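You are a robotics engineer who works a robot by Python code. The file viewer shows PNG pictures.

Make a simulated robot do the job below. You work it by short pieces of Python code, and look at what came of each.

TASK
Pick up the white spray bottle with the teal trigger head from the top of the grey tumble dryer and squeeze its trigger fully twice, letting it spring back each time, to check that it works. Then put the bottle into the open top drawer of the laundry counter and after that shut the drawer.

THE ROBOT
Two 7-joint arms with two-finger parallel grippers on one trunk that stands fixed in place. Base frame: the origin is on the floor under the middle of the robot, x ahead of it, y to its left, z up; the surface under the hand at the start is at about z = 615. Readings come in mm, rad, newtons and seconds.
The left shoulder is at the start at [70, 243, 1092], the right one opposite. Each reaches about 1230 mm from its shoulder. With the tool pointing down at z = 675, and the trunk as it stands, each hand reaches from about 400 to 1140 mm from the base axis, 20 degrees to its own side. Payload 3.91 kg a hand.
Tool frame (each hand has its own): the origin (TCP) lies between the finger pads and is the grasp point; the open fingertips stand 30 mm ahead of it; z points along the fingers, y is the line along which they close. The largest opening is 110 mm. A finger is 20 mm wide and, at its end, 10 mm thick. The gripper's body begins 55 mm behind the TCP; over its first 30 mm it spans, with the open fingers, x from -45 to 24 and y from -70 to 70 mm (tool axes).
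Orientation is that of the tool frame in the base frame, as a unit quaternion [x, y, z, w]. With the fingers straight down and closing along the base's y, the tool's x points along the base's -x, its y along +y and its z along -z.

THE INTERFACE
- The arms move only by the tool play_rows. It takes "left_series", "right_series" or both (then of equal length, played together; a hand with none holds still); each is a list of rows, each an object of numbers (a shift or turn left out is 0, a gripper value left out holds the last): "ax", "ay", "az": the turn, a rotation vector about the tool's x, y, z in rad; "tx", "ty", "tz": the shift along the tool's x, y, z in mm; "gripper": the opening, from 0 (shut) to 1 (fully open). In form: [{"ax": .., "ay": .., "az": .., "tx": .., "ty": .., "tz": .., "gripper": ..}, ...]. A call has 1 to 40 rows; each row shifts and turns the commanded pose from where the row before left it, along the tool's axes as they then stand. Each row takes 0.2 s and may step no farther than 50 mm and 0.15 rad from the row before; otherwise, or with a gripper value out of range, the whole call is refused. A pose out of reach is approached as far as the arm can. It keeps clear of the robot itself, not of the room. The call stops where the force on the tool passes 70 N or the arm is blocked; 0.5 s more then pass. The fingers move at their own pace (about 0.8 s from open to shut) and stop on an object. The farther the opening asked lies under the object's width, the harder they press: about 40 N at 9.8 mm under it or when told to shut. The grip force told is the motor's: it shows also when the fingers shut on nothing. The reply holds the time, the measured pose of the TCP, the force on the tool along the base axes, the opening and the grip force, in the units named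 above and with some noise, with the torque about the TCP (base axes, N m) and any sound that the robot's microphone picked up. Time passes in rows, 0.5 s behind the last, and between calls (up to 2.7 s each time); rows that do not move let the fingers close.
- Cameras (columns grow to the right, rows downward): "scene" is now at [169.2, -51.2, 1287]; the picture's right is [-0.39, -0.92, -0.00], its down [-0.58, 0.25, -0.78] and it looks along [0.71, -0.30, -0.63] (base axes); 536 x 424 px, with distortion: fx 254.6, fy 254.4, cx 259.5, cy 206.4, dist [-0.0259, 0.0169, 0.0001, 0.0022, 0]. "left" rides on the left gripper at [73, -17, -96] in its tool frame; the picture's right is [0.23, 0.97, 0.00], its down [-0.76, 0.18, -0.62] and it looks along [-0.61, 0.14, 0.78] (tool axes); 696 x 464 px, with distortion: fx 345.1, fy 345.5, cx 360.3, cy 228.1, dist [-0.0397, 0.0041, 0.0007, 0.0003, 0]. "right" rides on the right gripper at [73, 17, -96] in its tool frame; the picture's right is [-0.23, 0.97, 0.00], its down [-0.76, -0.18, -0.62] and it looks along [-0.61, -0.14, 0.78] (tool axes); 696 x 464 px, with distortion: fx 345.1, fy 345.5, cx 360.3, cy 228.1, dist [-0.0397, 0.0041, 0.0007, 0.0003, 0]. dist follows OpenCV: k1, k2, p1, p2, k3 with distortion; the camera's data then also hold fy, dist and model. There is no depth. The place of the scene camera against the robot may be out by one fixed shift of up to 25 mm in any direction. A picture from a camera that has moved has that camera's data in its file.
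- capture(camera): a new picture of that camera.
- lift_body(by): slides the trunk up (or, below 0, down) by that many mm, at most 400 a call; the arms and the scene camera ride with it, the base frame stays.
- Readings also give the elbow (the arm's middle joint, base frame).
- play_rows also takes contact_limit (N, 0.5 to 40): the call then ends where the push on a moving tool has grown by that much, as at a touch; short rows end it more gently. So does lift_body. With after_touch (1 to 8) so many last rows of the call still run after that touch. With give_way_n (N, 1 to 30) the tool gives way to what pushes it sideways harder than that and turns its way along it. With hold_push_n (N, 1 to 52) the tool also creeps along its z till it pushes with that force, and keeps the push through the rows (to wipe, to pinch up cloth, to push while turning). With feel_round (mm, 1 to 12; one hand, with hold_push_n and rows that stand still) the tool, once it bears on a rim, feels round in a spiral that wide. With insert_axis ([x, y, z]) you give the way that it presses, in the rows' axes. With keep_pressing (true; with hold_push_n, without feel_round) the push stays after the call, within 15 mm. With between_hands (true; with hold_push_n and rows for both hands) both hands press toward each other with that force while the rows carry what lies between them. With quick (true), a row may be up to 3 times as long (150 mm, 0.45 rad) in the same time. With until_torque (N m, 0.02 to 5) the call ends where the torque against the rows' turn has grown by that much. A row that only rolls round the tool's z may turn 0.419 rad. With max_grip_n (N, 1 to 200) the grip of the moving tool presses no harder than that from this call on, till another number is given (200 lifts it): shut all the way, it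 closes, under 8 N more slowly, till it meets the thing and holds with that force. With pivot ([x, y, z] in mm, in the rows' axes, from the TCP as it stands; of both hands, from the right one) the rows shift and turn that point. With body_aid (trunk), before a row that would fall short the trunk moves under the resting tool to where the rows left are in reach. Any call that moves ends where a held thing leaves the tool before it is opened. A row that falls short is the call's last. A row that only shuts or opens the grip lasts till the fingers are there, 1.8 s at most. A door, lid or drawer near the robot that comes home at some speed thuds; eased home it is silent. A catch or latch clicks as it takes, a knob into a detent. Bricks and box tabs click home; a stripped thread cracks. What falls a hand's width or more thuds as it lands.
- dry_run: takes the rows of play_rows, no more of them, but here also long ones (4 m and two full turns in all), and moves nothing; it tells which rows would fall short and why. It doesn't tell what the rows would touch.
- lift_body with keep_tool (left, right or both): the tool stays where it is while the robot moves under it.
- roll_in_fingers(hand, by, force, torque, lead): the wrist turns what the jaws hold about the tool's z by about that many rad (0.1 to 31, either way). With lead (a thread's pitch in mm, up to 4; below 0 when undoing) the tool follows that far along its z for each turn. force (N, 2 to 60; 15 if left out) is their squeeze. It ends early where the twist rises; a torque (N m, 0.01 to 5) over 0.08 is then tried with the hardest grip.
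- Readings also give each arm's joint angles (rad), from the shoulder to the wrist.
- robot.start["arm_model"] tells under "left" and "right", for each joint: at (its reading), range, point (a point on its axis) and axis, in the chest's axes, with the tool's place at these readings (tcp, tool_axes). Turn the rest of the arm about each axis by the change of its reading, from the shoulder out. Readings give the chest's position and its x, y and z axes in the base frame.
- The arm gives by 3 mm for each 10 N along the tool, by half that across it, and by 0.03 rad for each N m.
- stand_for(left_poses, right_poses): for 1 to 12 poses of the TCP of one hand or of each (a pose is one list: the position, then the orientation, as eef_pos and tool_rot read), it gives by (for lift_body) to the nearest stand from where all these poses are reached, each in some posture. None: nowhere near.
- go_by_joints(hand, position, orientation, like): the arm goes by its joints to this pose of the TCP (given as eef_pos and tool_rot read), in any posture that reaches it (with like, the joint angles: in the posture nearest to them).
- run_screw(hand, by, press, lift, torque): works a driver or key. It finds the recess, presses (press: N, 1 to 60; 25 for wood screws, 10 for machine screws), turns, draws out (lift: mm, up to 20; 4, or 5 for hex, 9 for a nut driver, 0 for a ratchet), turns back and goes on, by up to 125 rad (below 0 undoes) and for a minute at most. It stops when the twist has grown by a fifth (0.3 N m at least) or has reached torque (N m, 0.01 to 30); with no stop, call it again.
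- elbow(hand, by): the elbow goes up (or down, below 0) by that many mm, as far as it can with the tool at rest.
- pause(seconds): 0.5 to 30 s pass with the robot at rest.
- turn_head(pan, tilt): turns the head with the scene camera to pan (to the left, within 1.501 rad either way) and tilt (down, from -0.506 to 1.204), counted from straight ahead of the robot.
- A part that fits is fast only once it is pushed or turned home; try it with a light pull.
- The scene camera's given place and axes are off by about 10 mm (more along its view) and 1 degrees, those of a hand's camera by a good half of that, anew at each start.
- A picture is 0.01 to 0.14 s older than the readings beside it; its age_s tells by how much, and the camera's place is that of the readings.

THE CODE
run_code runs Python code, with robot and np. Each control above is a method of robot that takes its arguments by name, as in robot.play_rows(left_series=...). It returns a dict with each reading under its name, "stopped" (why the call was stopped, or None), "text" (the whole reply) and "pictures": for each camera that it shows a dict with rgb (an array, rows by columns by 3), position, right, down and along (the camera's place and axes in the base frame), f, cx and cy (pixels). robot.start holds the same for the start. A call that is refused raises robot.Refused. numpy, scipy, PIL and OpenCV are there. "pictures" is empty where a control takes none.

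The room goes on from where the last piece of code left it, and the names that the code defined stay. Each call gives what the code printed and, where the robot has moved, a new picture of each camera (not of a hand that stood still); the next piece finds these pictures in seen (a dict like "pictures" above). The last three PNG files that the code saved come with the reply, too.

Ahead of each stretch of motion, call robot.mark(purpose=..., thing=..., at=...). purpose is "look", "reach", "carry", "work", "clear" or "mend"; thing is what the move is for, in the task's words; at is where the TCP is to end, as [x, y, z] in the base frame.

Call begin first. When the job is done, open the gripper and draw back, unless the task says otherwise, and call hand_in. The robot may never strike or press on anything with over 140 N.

Request:
begin()

```text
The code runs in /workdir/runs/start0.
time_s: 0.0
left_eef_pos: [881.2, -25.0, 1155.0]
left_tool_rot: [0.0, 1.0, 0.0, -0.001]
left_ft_force: [-0.3, 0.2, 0.1]
left_wrist_torque: [-0.01, 0.01, 0.02]
left_finger_gap: 109.9
left_grasp_force: 0.1
left_joint angles: [1.714, 0.283, -1.279, 1.274, -1.538, 1.918, -2.124]
left_elbow: [593.0, 358.8, 1177.1]
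right_eef_pos: [592.3, -664.0, 1183.9]
right_tool_rot: [0.0, 1.0, 0.0, 0.0]
right_ft_force: [0.4, 0.0, -0.2]
right_wrist_torque: [0.03, -0.01, -0.02]
right_finger_gap: 110.1
right_grasp_force: 0.1
right_joint angles: [0.047, 1.913, 0.209, 1.766, 1.957, -1.737, 0.257]
right_elbow: [94.0, -748.2, 1280.8]
trunk travel left (down, up): [-537.0, 403.0]
chest position: [9.6, -4.5, 1091.1]
chest axes: [[1.0, 0.0, -0.0087], [0.0, 1.0, 0.0042], [0.0087, -0.0042, 1.0]]
head pan, tilt: [-0.401, 0.674]
at 0 s; pictures: scene, right, left
```

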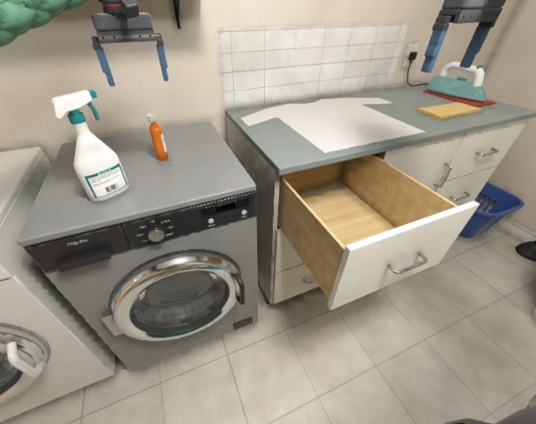

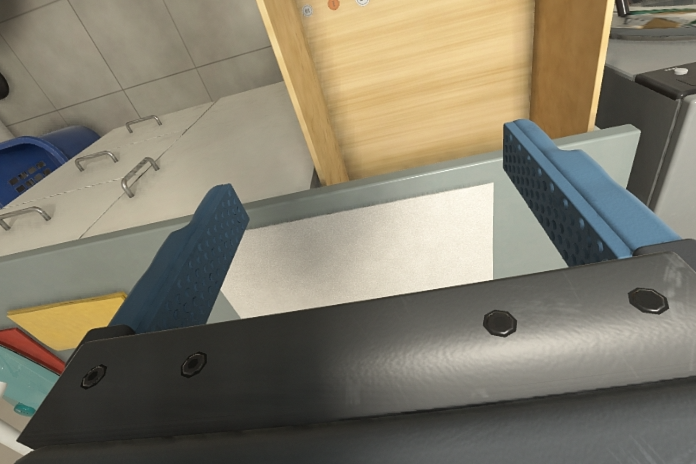

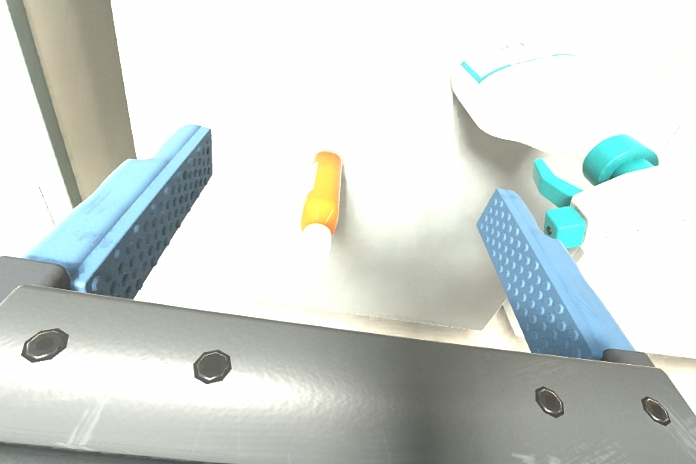

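```python
import cv2, json
from PIL import Image
S=robot.start
print(S.keys())
for k,v in S['pictures'].items():
    print(k,{a:b for a,b in v.items() if a!='rgb'})
print(json.dumps(S['arm_model'],default=str)[:4000])
def save(p,name,box=None,s=3):
    im=p['rgb']
    if box: im=im[box[1]:box[3],box[0]:box[2]]
    im=cv2.resize(im,None,fx=s,fy=s,interpolation=cv2.INTER_CUBIC)
    Image.fromarray(im).save(name)
P0=S['pictures']
save(P0['scene'],'a.png',(20,60,200,220),6)
save(P0['scene'],'b.png',None,2.5)
save(P0['left'],'c.png',(420,0,696,300),4)
```

```text
dict_keys(['stopped', 'text', 'time_s', 'left_eef_pos', 'left_tool_rot', 'left_ft_force', 'left_wrist_torque', 'left_finger_gap', 'left_grasp_force', 'left_joint angles', 'left_elbow', 'right_eef_pos', 'right_tool_rot', 'right_ft_force', 'right_wrist_torque', 'right_finger_gap', 'right_grasp_force', 'right_joint angles', 'right_elbow', 'trunk travel left (down, up)', 'chest position', 'chest axes', 'head pan, tilt', 'pictures', 'arm_model'])
scene {'position': array([ 169.2,  -51.2, 1287. ]), 'right': array([-3.902e-01, -9.207e-01, -5.000e-04]), 'down': array([-0.5816,  0.2469, -0.7751]), 'along': array([ 0.7138, -0.3021, -0.6319]), 'f': 254.6, 'cx': 259.5, 'cy': 206.4, 'fy': 254.4, 'dist': array([-0.0259,  0.0169,  0.0001,  0.0022,  0.    ]), 'model': 'radial', 'age_s': 0.125}
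right {'position': array([ 518.6, -646. , 1278.2]), 'right': array([0.2272, 0.9738, 0.    ]), 'down': array([ 0.7621, -0.1779,  0.6226]), 'along': array([ 0.6063, -0.1414, -0.7825]), 'f': 345.1, 'cx': 360.3, 'cy': 228.1, 'fy': 345.5, 'dist': array([-0.0397,  0.0041,  0.0007,  0.0003,  0.    ]), 'model': 'radial', 'age_s': 0.118}
left {'position': array([ 809.8,  -42.5, 1249.7]), 'right': array([-0.2266,  0.974 ,  0.0011]), 'down': array([0.7616, 0.1765, 0.6237]), 'along': array([ 0.6073,  0.1422, -0.7817]), 'f': 345.1, 'cx': 360.3, 'cy': 228.1, 'fy': 345.5, 'dist': array([-0.0397,  0.0041,  0.0007,  0.0003,  0.    ]), 'model': 'radial', 'age_s': 0.117}
{"left": {"at": [1.71356, 0.28257, -1.27968, 1.27444, -1.53729, 1.91847, -2.12424], "range": [[-1.15192, 2.96706], [-0.40143, 2.56563], [-2.56563, 2.56563], [0.03491, 2.51327], [-2.86234, 2.86234], [-2.00713, 2.00713], [-3.00197, 3.00197]], "point": [[60.5, 160.5, 0.6], [60.5, 247.1, 0.2], [214.5, 292.5, 23.5], [582.1, 364.1, 90.1], [691.4, 256.7, 148.4], [857.2, -13.8, 269.2], [858.2, -14.3, 214.2]], "axis": [[0.0, -1.0, 0.0042], [-0.1508, 0.0042, 0.9886], [-0.9494, -0.2793, -0.1437], [0.2236, -0.2797, -0.9337], [-0.4883, 0.7969, -0.3556], [0.8505, 0.5258, 0.0103], [-0.0171, 0.0081, 0.9998]], "slides": [false, false, false, false, false, false, false], "tcp": [860.5, -15.4, 79.2], "tool_axes": [[-0.9999, -0.0002, -0.0171], [0.0, 1.0, -0.0081], [0.0171, -0.0081, -0.9998]]}, "right": {"at": [0.04765, 1.9134, 0.20909, 1.76662, 1.95669, -1.73678, 0.25709], "range": [[-1.15192, 2.96706], [-0.40143, 2.56563], [-2.56563, 2.56563], [0.03491, 2.51327], [-2.86234, 2.86234], [-2.00713, 2.00713], [-3.00197, 3.00197]], "point": [[60.5, -151.2, 1.9], [60.5, -237.9, 2.3], [57.4, -390.4, 57.3], [86.1, -743.8, 195.1], [244.3, -737.3, 237.9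], [567.0, -651.6, 298.7], [568.0, -652.0, 243.7]], "axis": [[0.0, -1.0, 0.0042], [-0.9984, -0.0002, -0.0563], [-0.019, -0.9405, 0.3393], [-0.2591, 0.3324, 0.9068], [0.9509, 0.2524, 0.1792], [0.2544, -0.967, 0.0121], [0.0169, -0.0081, -0.9998]], "slides": [false, false, false, false, false, false, false], "tcp": [570.3, -653.1, 108.7], "tool_axes": [[-0.9999, -0.0002, -0.0169], [-0.0001, 1.0, -0.0081], [0.0169, -0.0081, -0.9998]]}}
at 0 s; pictures: a.png, b.png, c.png
```

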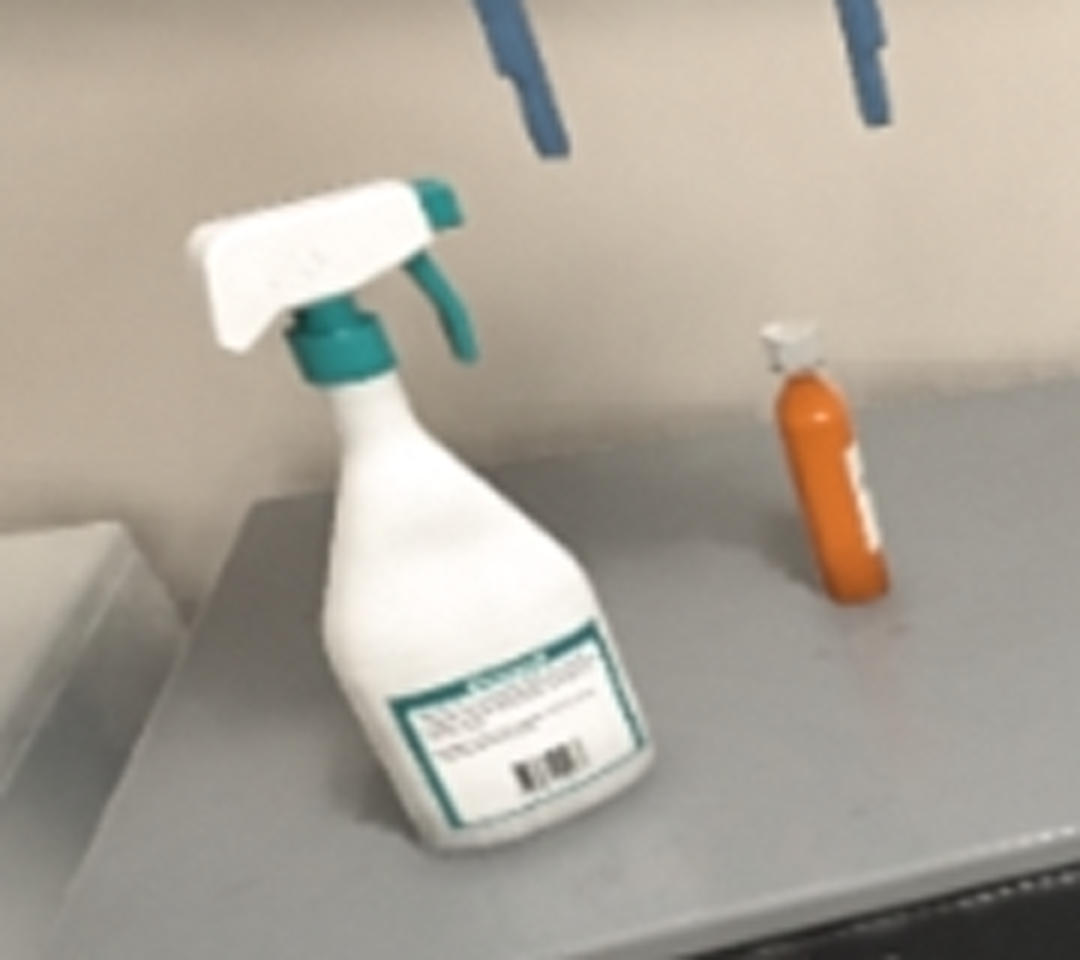

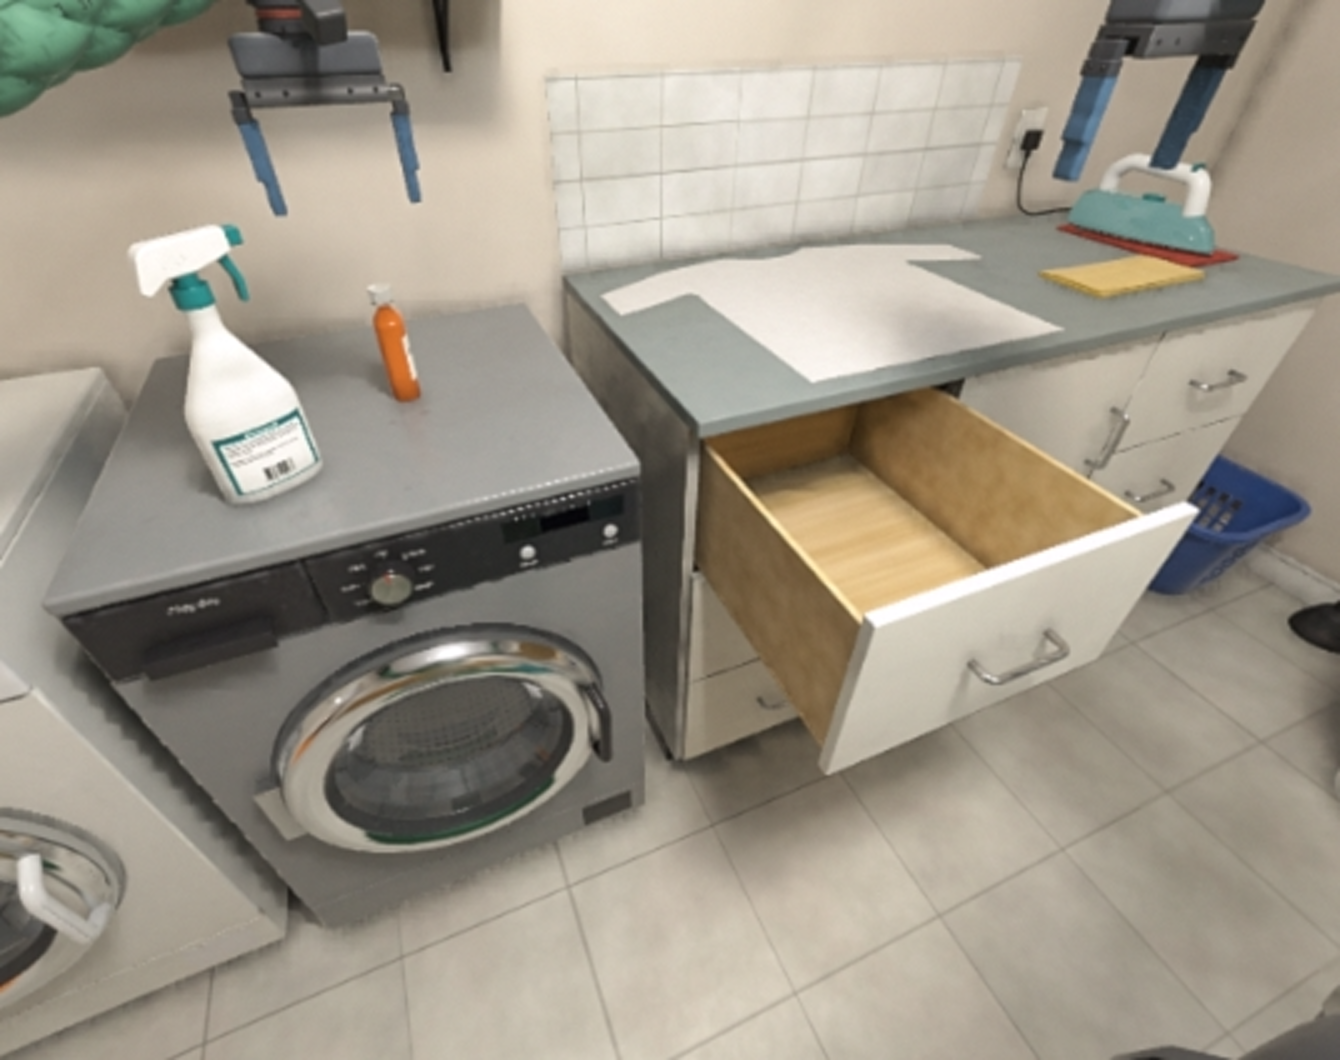

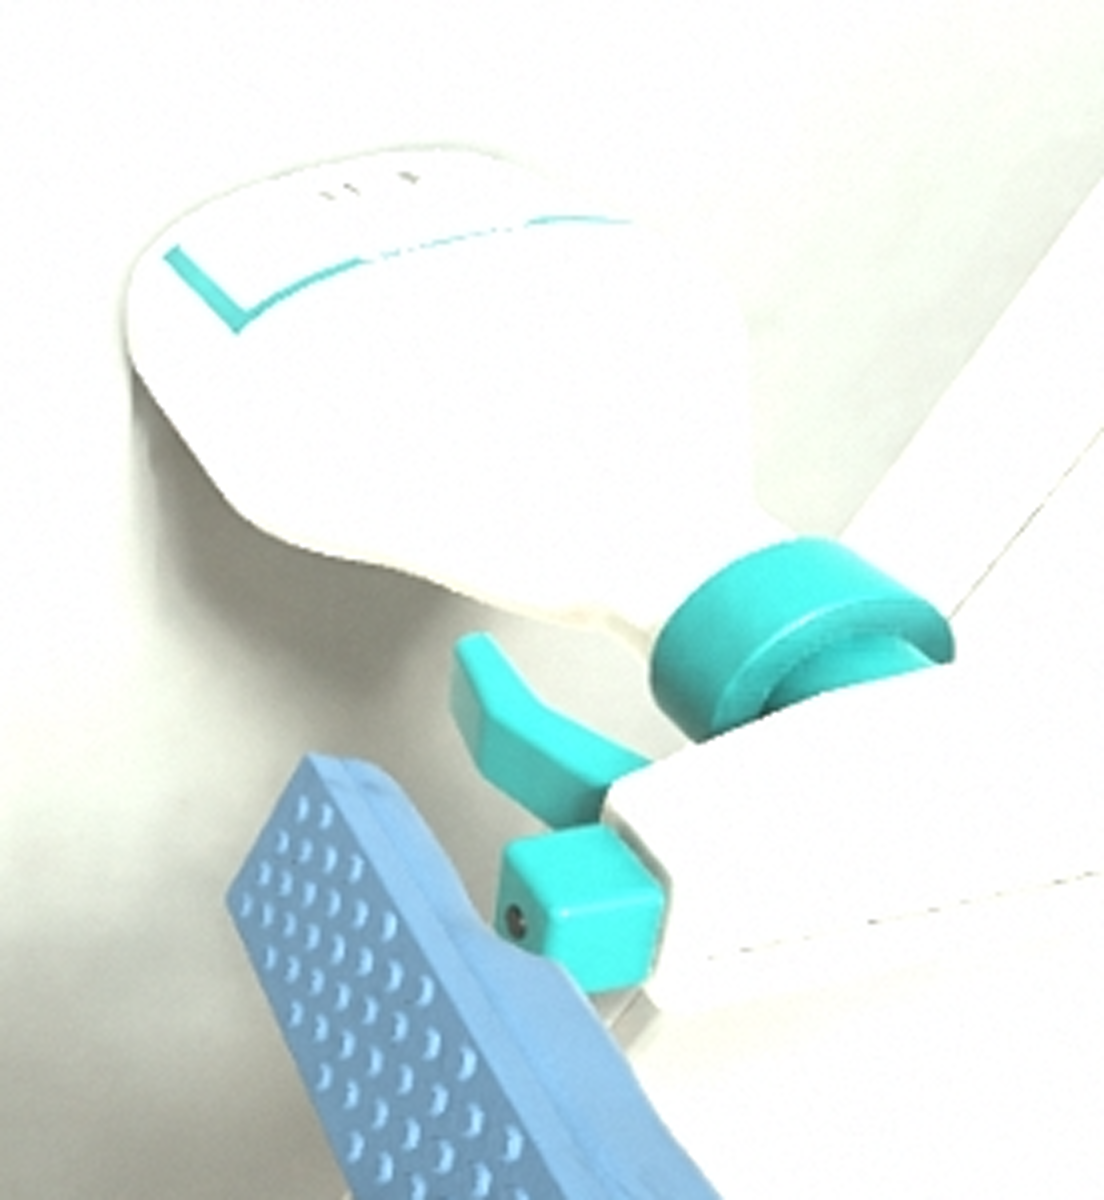

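```python
from scipy.spatial.transform import Rotation as R, Slerp
def Kd(p): return np.array([[p['f'],0,p['cx']],[0,p['fy'],p['cy']],[0,0,1.]]), np.array(p['dist'],float)
def ray(p,uv):
    K,d=Kd(p)
    n=cv2.undistortPoints(np.array([[uv]],float),K,d)[0,0]
    v=n[0]*np.array(p['right'])+n[1]*np.array(p['down'])+np.array(p['along'])
    return np.array(p['position'],float), v/np.linalg.norm(v)
def tri(*obs):
    A=np.zeros((3,3));b=np.zeros(3);rs=[ray(p,uv) for p,uv in obs]
    for o,v in rs:
        M=np.eye(3)-np.outer(v,v);A+=M;b+=M@o
    x=np.linalg.solve(A,b)
    return x.round(1),[round(float(np.linalg.norm(np.cross(x-o,v))),1) for o,v in rs]
def onpl(p,uv,val,ax=2):
    o,v=ray(p,uv);return (o+v*(val-o[ax])/v[ax]).round(1)
def proj(p,X):
    K,d=Kd(p);X=np.atleast_2d(np.array(X,float))-p['position']
    C=X@np.array([p['right'],p['down'],p['along']]).T
    return cv2.projectPoints(C,np.zeros(3),np.zeros(3),K,d)[0][:,0].round(1)
sc,lf,rt=P0['scene'],P0['left'],P0['right']
A=lambda x,y:(20+(x+.5)/6-.5,60+(y+.5)/6-.5)
B=lambda x,y:((x+.5)/2.5-.5,(y+.5)/2.5-.5)
C=lambda x,y:(420+(x+.5)/4-.5,(y+.5)/4-.5)
print('trigger tip',tri((sc,A(470,360)),(lf,C(470,640))))
print('nozzle',tri((sc,A(440,203)),(lf,C(585,905))))
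print('collar',tri((sc,A(340,345)),(lf,C(800,660))))
print('label tr',tri((sc,A(594,620)),(lf,C(238,330))))
print('label br',tri((sc,A(645,748)),(lf,C(172,250))))
print('orange cap',tri((sc,A(790,335)),(lf,(316,238))))
print('orange base',tri((sc,A(857,590)),(lf,(328,160))))
print('counter corner',tri((sc,B(697,425)),(rt,(640,130))))
print('shirt corner',tri((sc,B(812,381)),(rt,(493,183))))
print('finger proj',proj(sc,[[881.2,-25+60,1125],[881.2,-25-60,1125],[592.3,-664+60,1153.9],[592.3,-664-60,1153.9]]),B(281,214),B(416,201),B(1067,178),B(1163,166))
c=robot.capture(camera='left');print(c['text'])
save(c['pictures']['left'],'a.png',None,2)
save(rt,'b.png',None,2)
```

```text
trigger tip (array([ 876.4,   76. , 1068.2]), [3.4, 3.4])
nozzle (array([ 880.7,   66. , 1126.9]), [4.1, 4.1])
collar (array([ 862.7,  112.9, 1083.9]), [2.1, 2.1])
label tr (array([866.8,  68. , 952.3]), [4.4, 4.4])
label br (array([866.2,  69. , 883.8]), [5.8, 5.8])
orange cap (array([1011.4,  -41.8, 1015.5]), [6.1, 6.1])
orange base (array([1009.9,  -41.7,  870.6]), [5.9, 5.9])
counter corner (array([ 747.4, -357.7,  894.6]), [1.1, 1.1])
shirt corner (array([ 774.5, -534.5,  905.2]), [0.4, 0.4])
finger proj [[106.2  91.5]
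 [159.5  85.9]
 [417.1  78.8]
 [455.   73.9]] (112.1, 85.3) (166.1, 80.1) (426.5, 70.9) (464.9, 66.1)
taken
at 0 s; pictures: a.png, b.png
```

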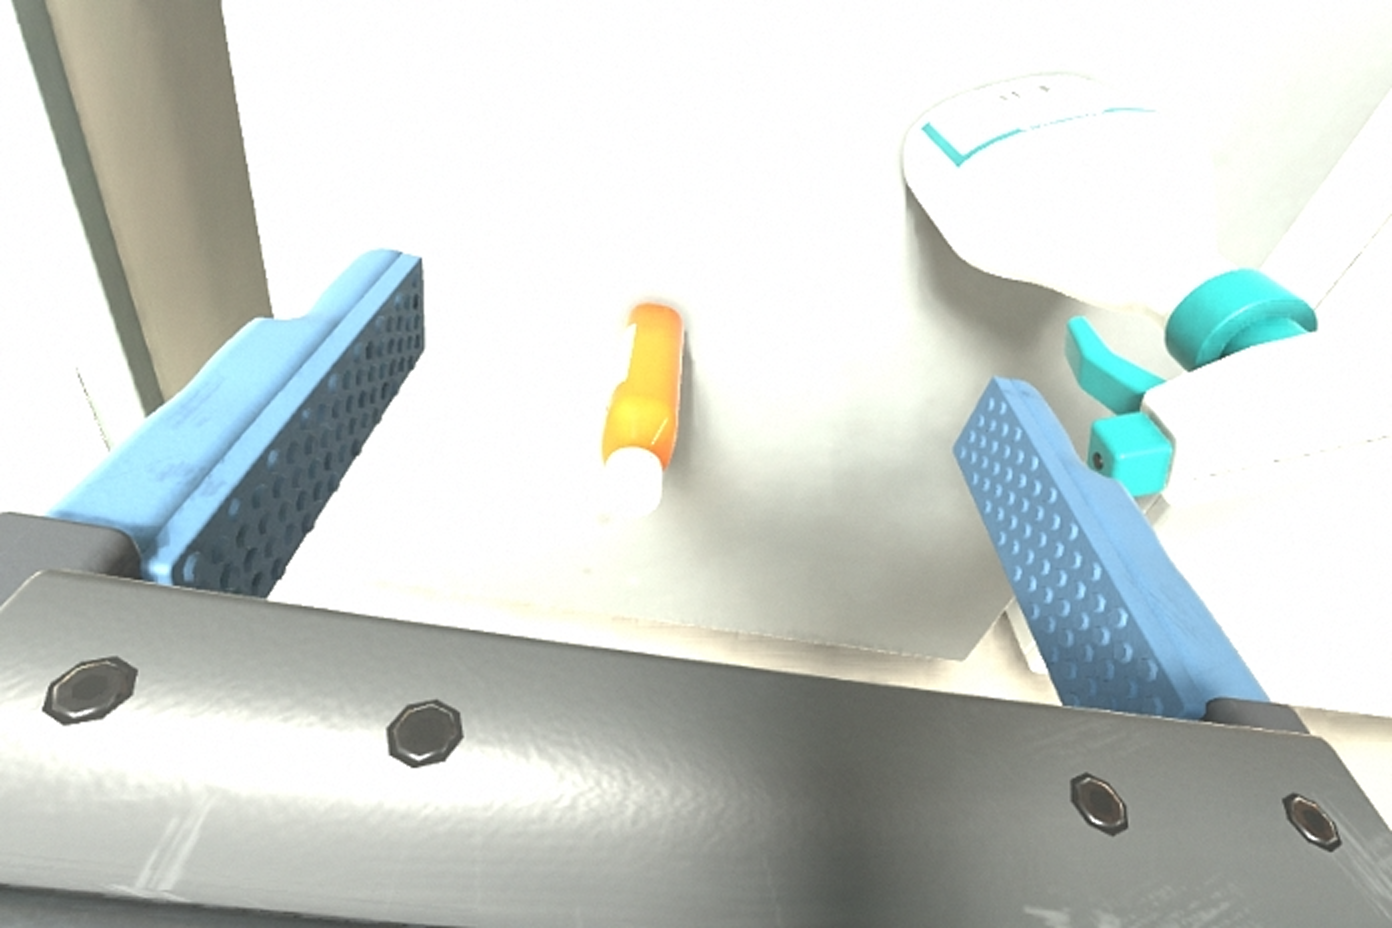

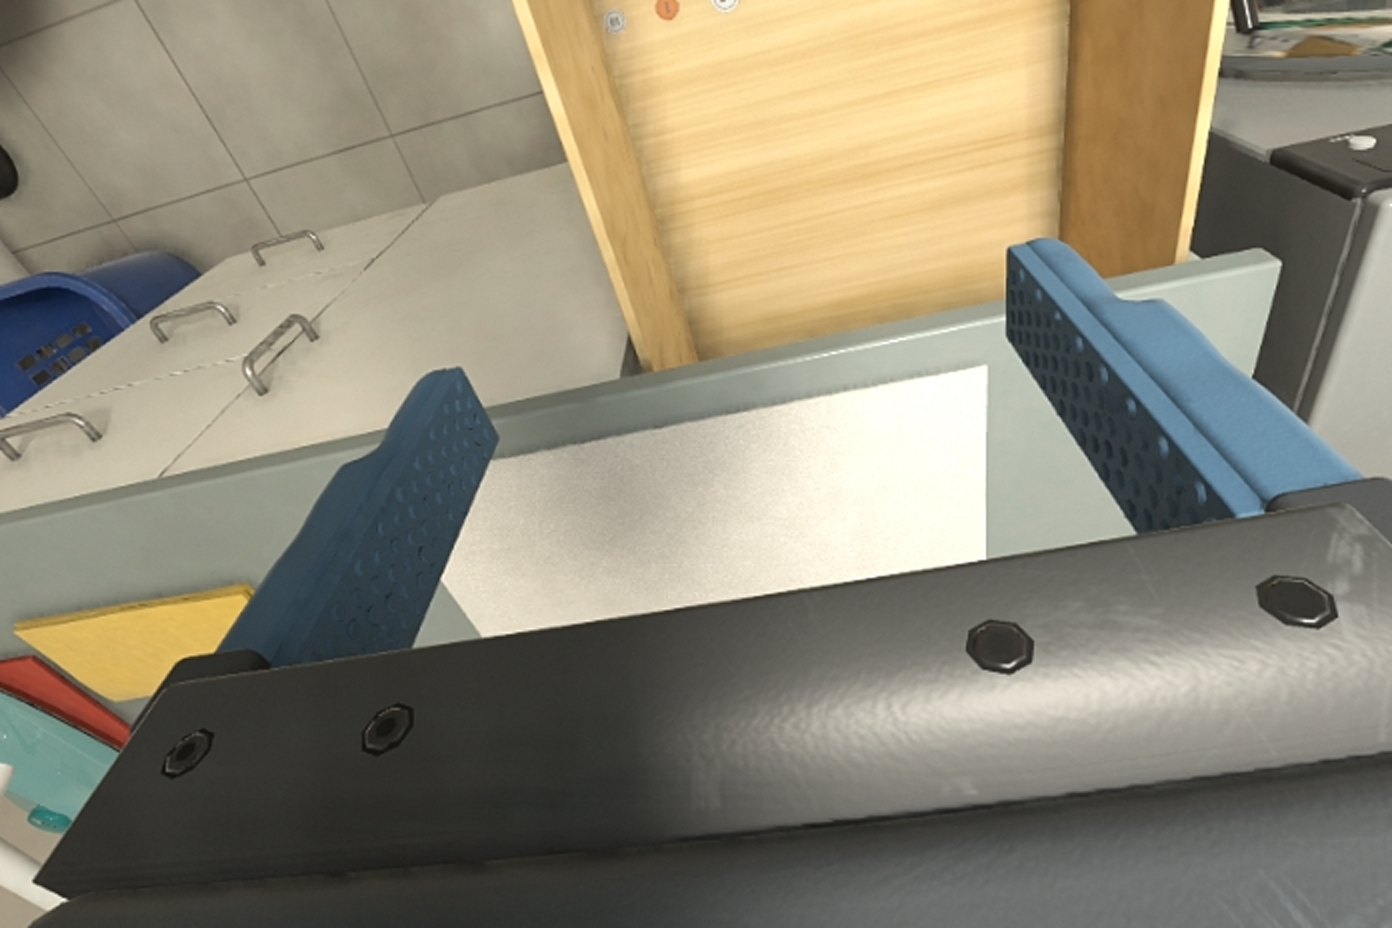

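```python
ims=[robot.capture(camera='scene')['pictures']['scene'] for i in range(6)]
sc2=dict(ims[0]);sc2['rgb']=np.mean([i['rgb'] for i in ims],0).round().astype(np.uint8)
def grid(p,name,box,s,step=10,pts=None):
    im=p['rgb'][box[1]:box[3],box[0]:box[2]]
    im=cv2.resize(im,None,fx=s,fy=s,interpolation=cv2.INTER_CUBIC).copy()
    for x in range((box[0]//step+1)*step,box[2],step):
        X=int((x-box[0]+.5)*s);cv2.line(im,(X,0),(X,8),(255,0,0),1);cv2.putText(im,str(x),(X-12,20),0,.4,(255,0,0),1)
        for y in range((box[1]//step+1)*step,box[3],step):
            Y=int((y-box[1]+.5)*s);cv2.circle(im,(X,Y),1,(255,0,0),-1)
    for y in range((box[1]//step+1)*step,box[3],step):
        Y=int((y-box[1]+.5)*s);cv2.putText(im,str(y),(0,Y+4),0,.4,(255,0,0),1)
    if pts is not None:
        for u,v in pts: cv2.circle(im,(int((u-box[0]+.5)*s),int((v-box[1]+.5)*s)),3,(255,0,255),1)
    Image.fromarray(im).save(name)
grid(sc2,'a.png',(80,10,190,100),10)
grid(sc2,'b.png',(410,0,520,90),10)
grid(sc2,'c.png',(260,130,500,320),6)
```

```text
at 0 s; pictures: a.png, b.png, c.png
```

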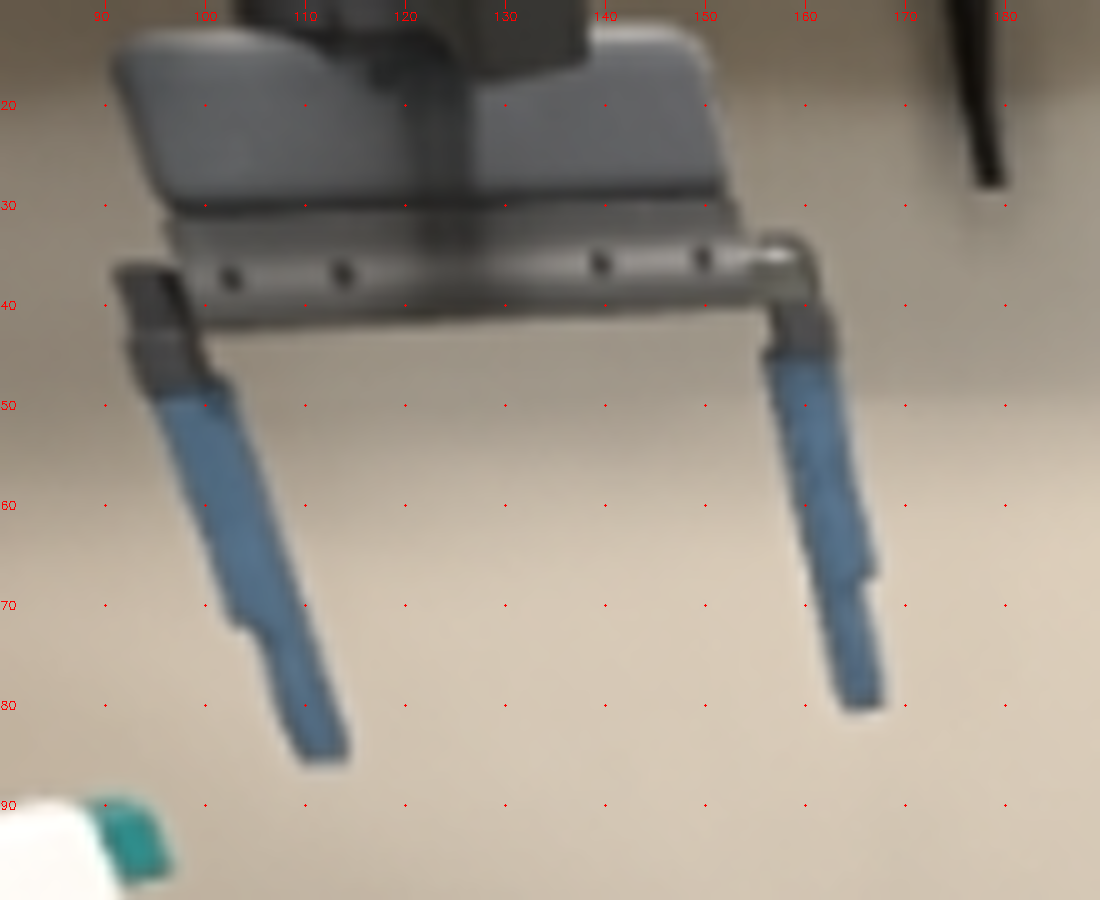

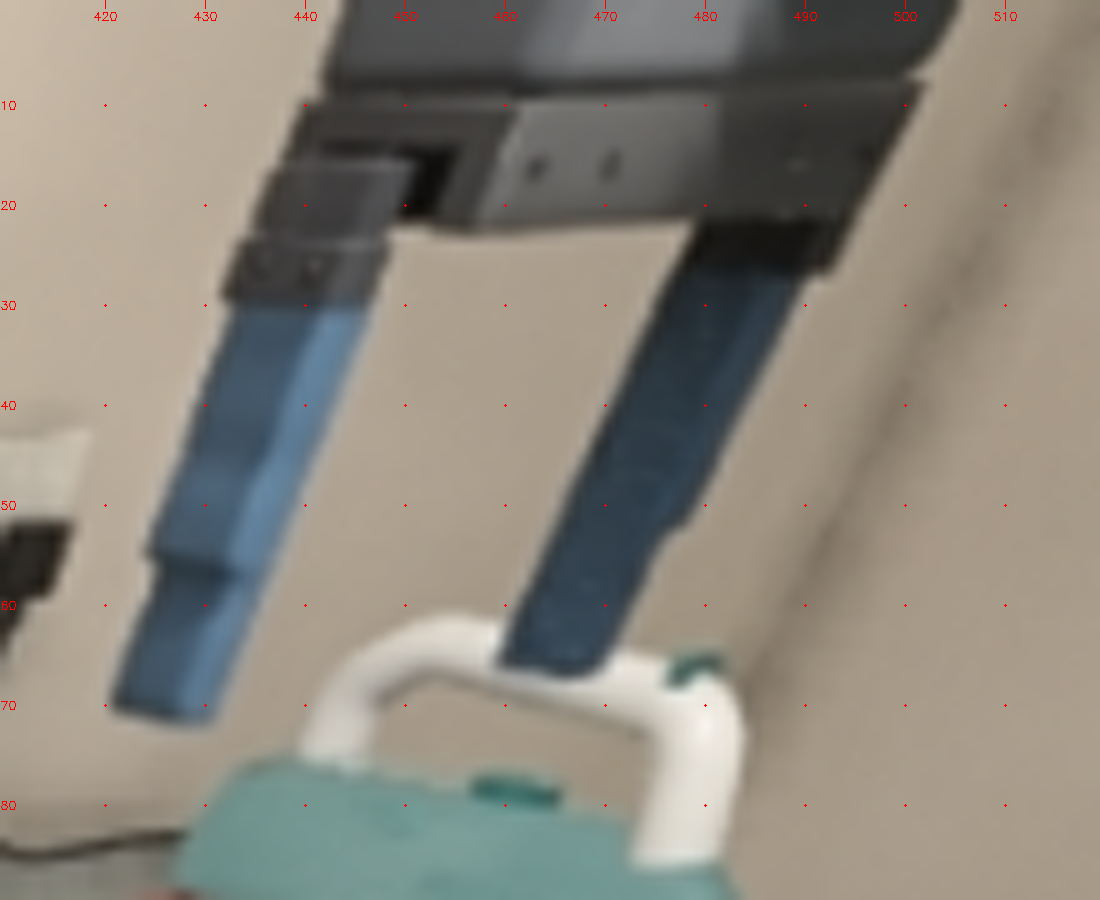

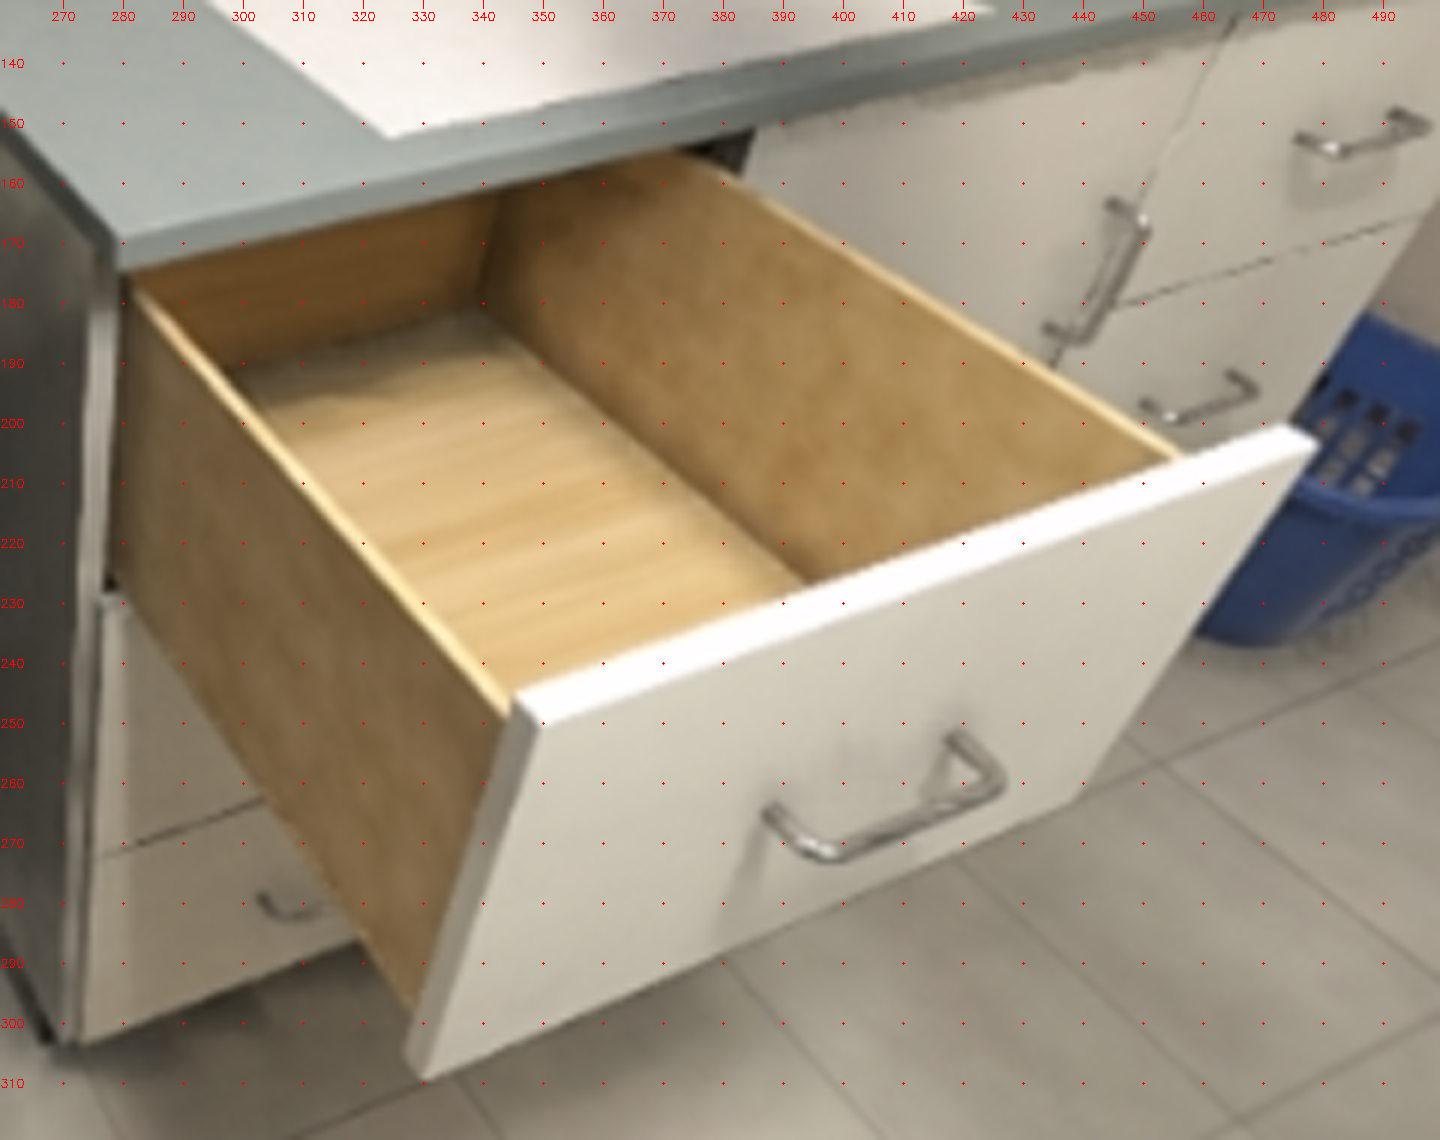

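```python
grid(rt,'a.png',(0,80,280,380),4,20)
grid(rt,'b.png',(440,0,696,260),4,20)
grid(sc2,'c.png',(40,80,140,210),9)
```

```text
at 0 s; pictures: a.png, b.png, c.png
```

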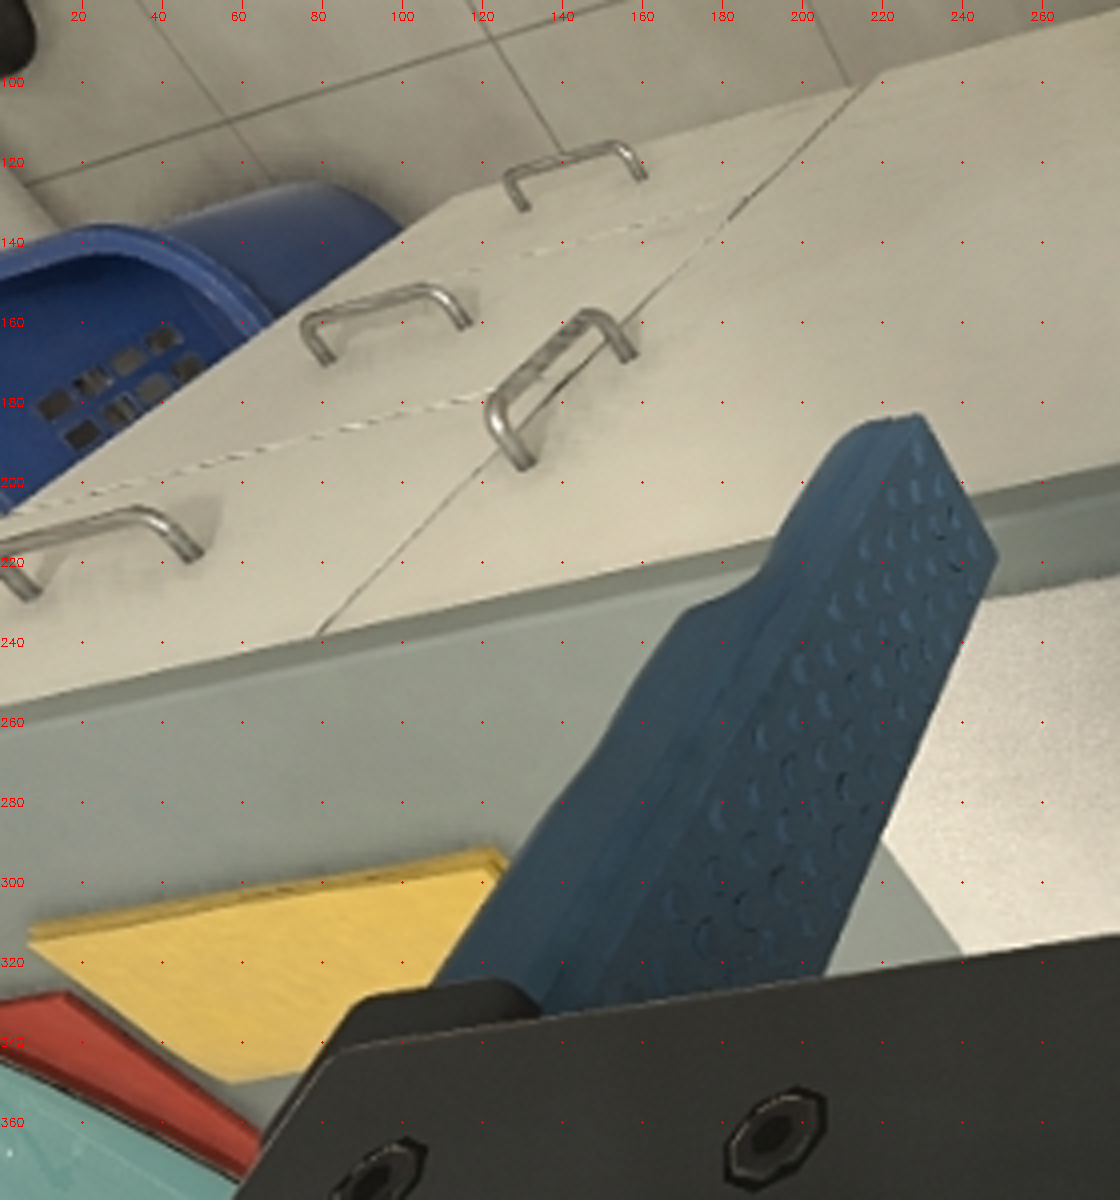

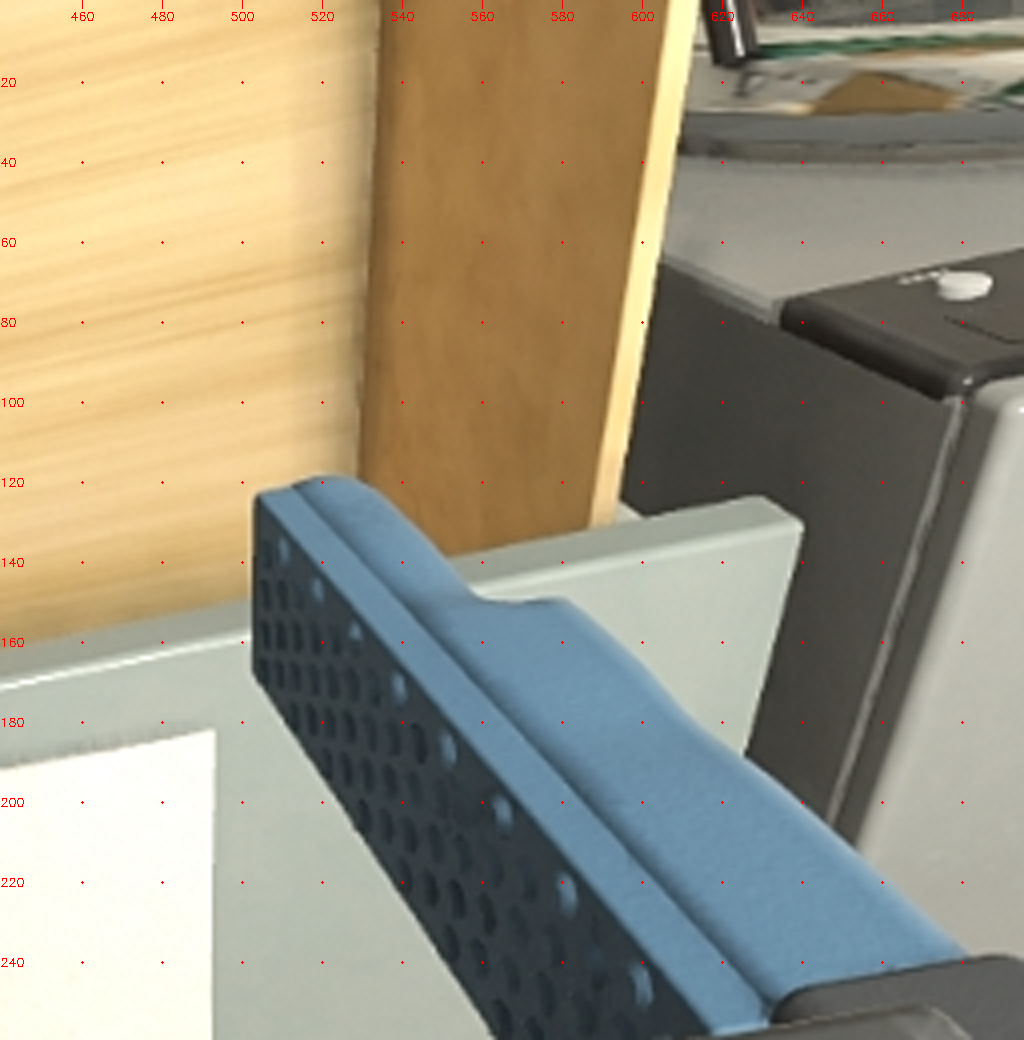

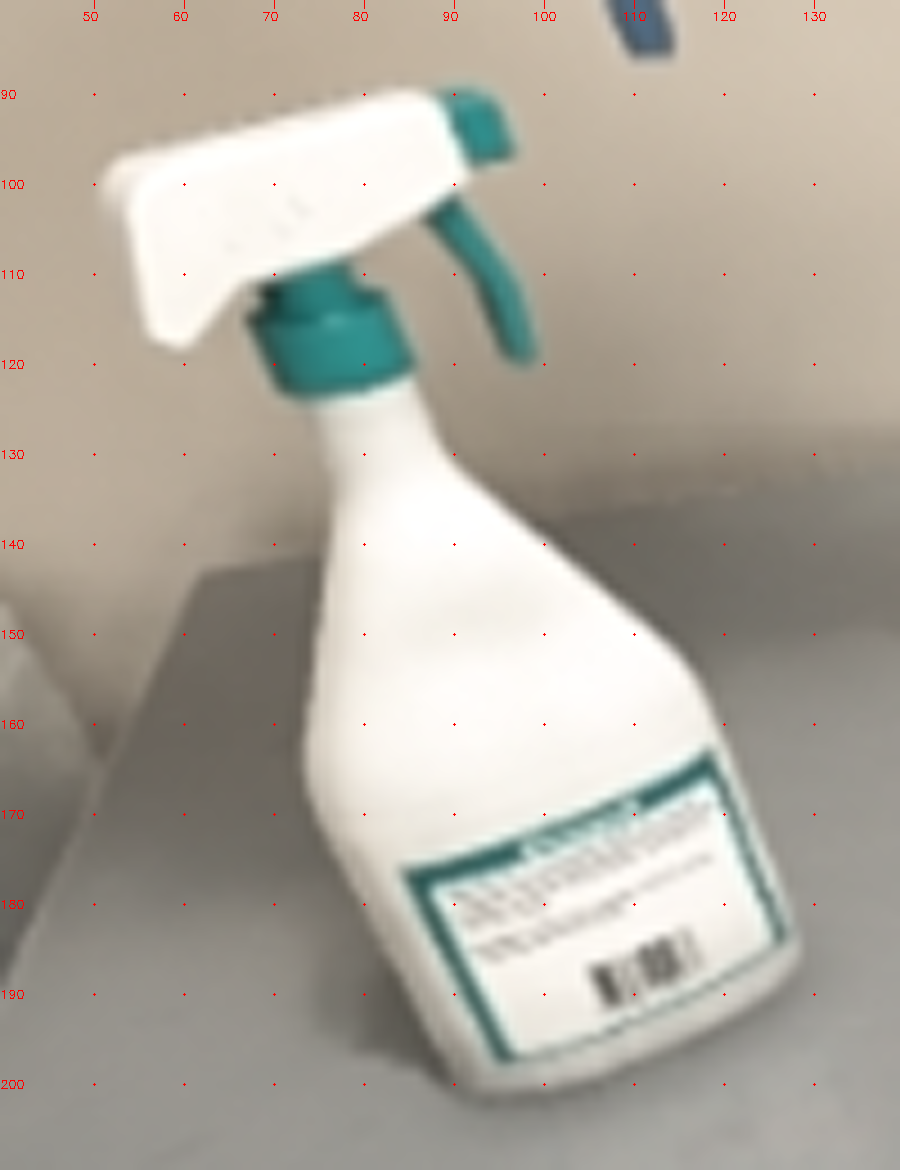

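```python
grid(lf,'a.png',(440,30,696,280),5,20)
grid(lf,'b.png',(150,100,360,280),5,20)
grid(sc2,'c.png',(380,70,536,200),7)
```

```text
at 0 s; pictures: a.png, b.png, c.png
```

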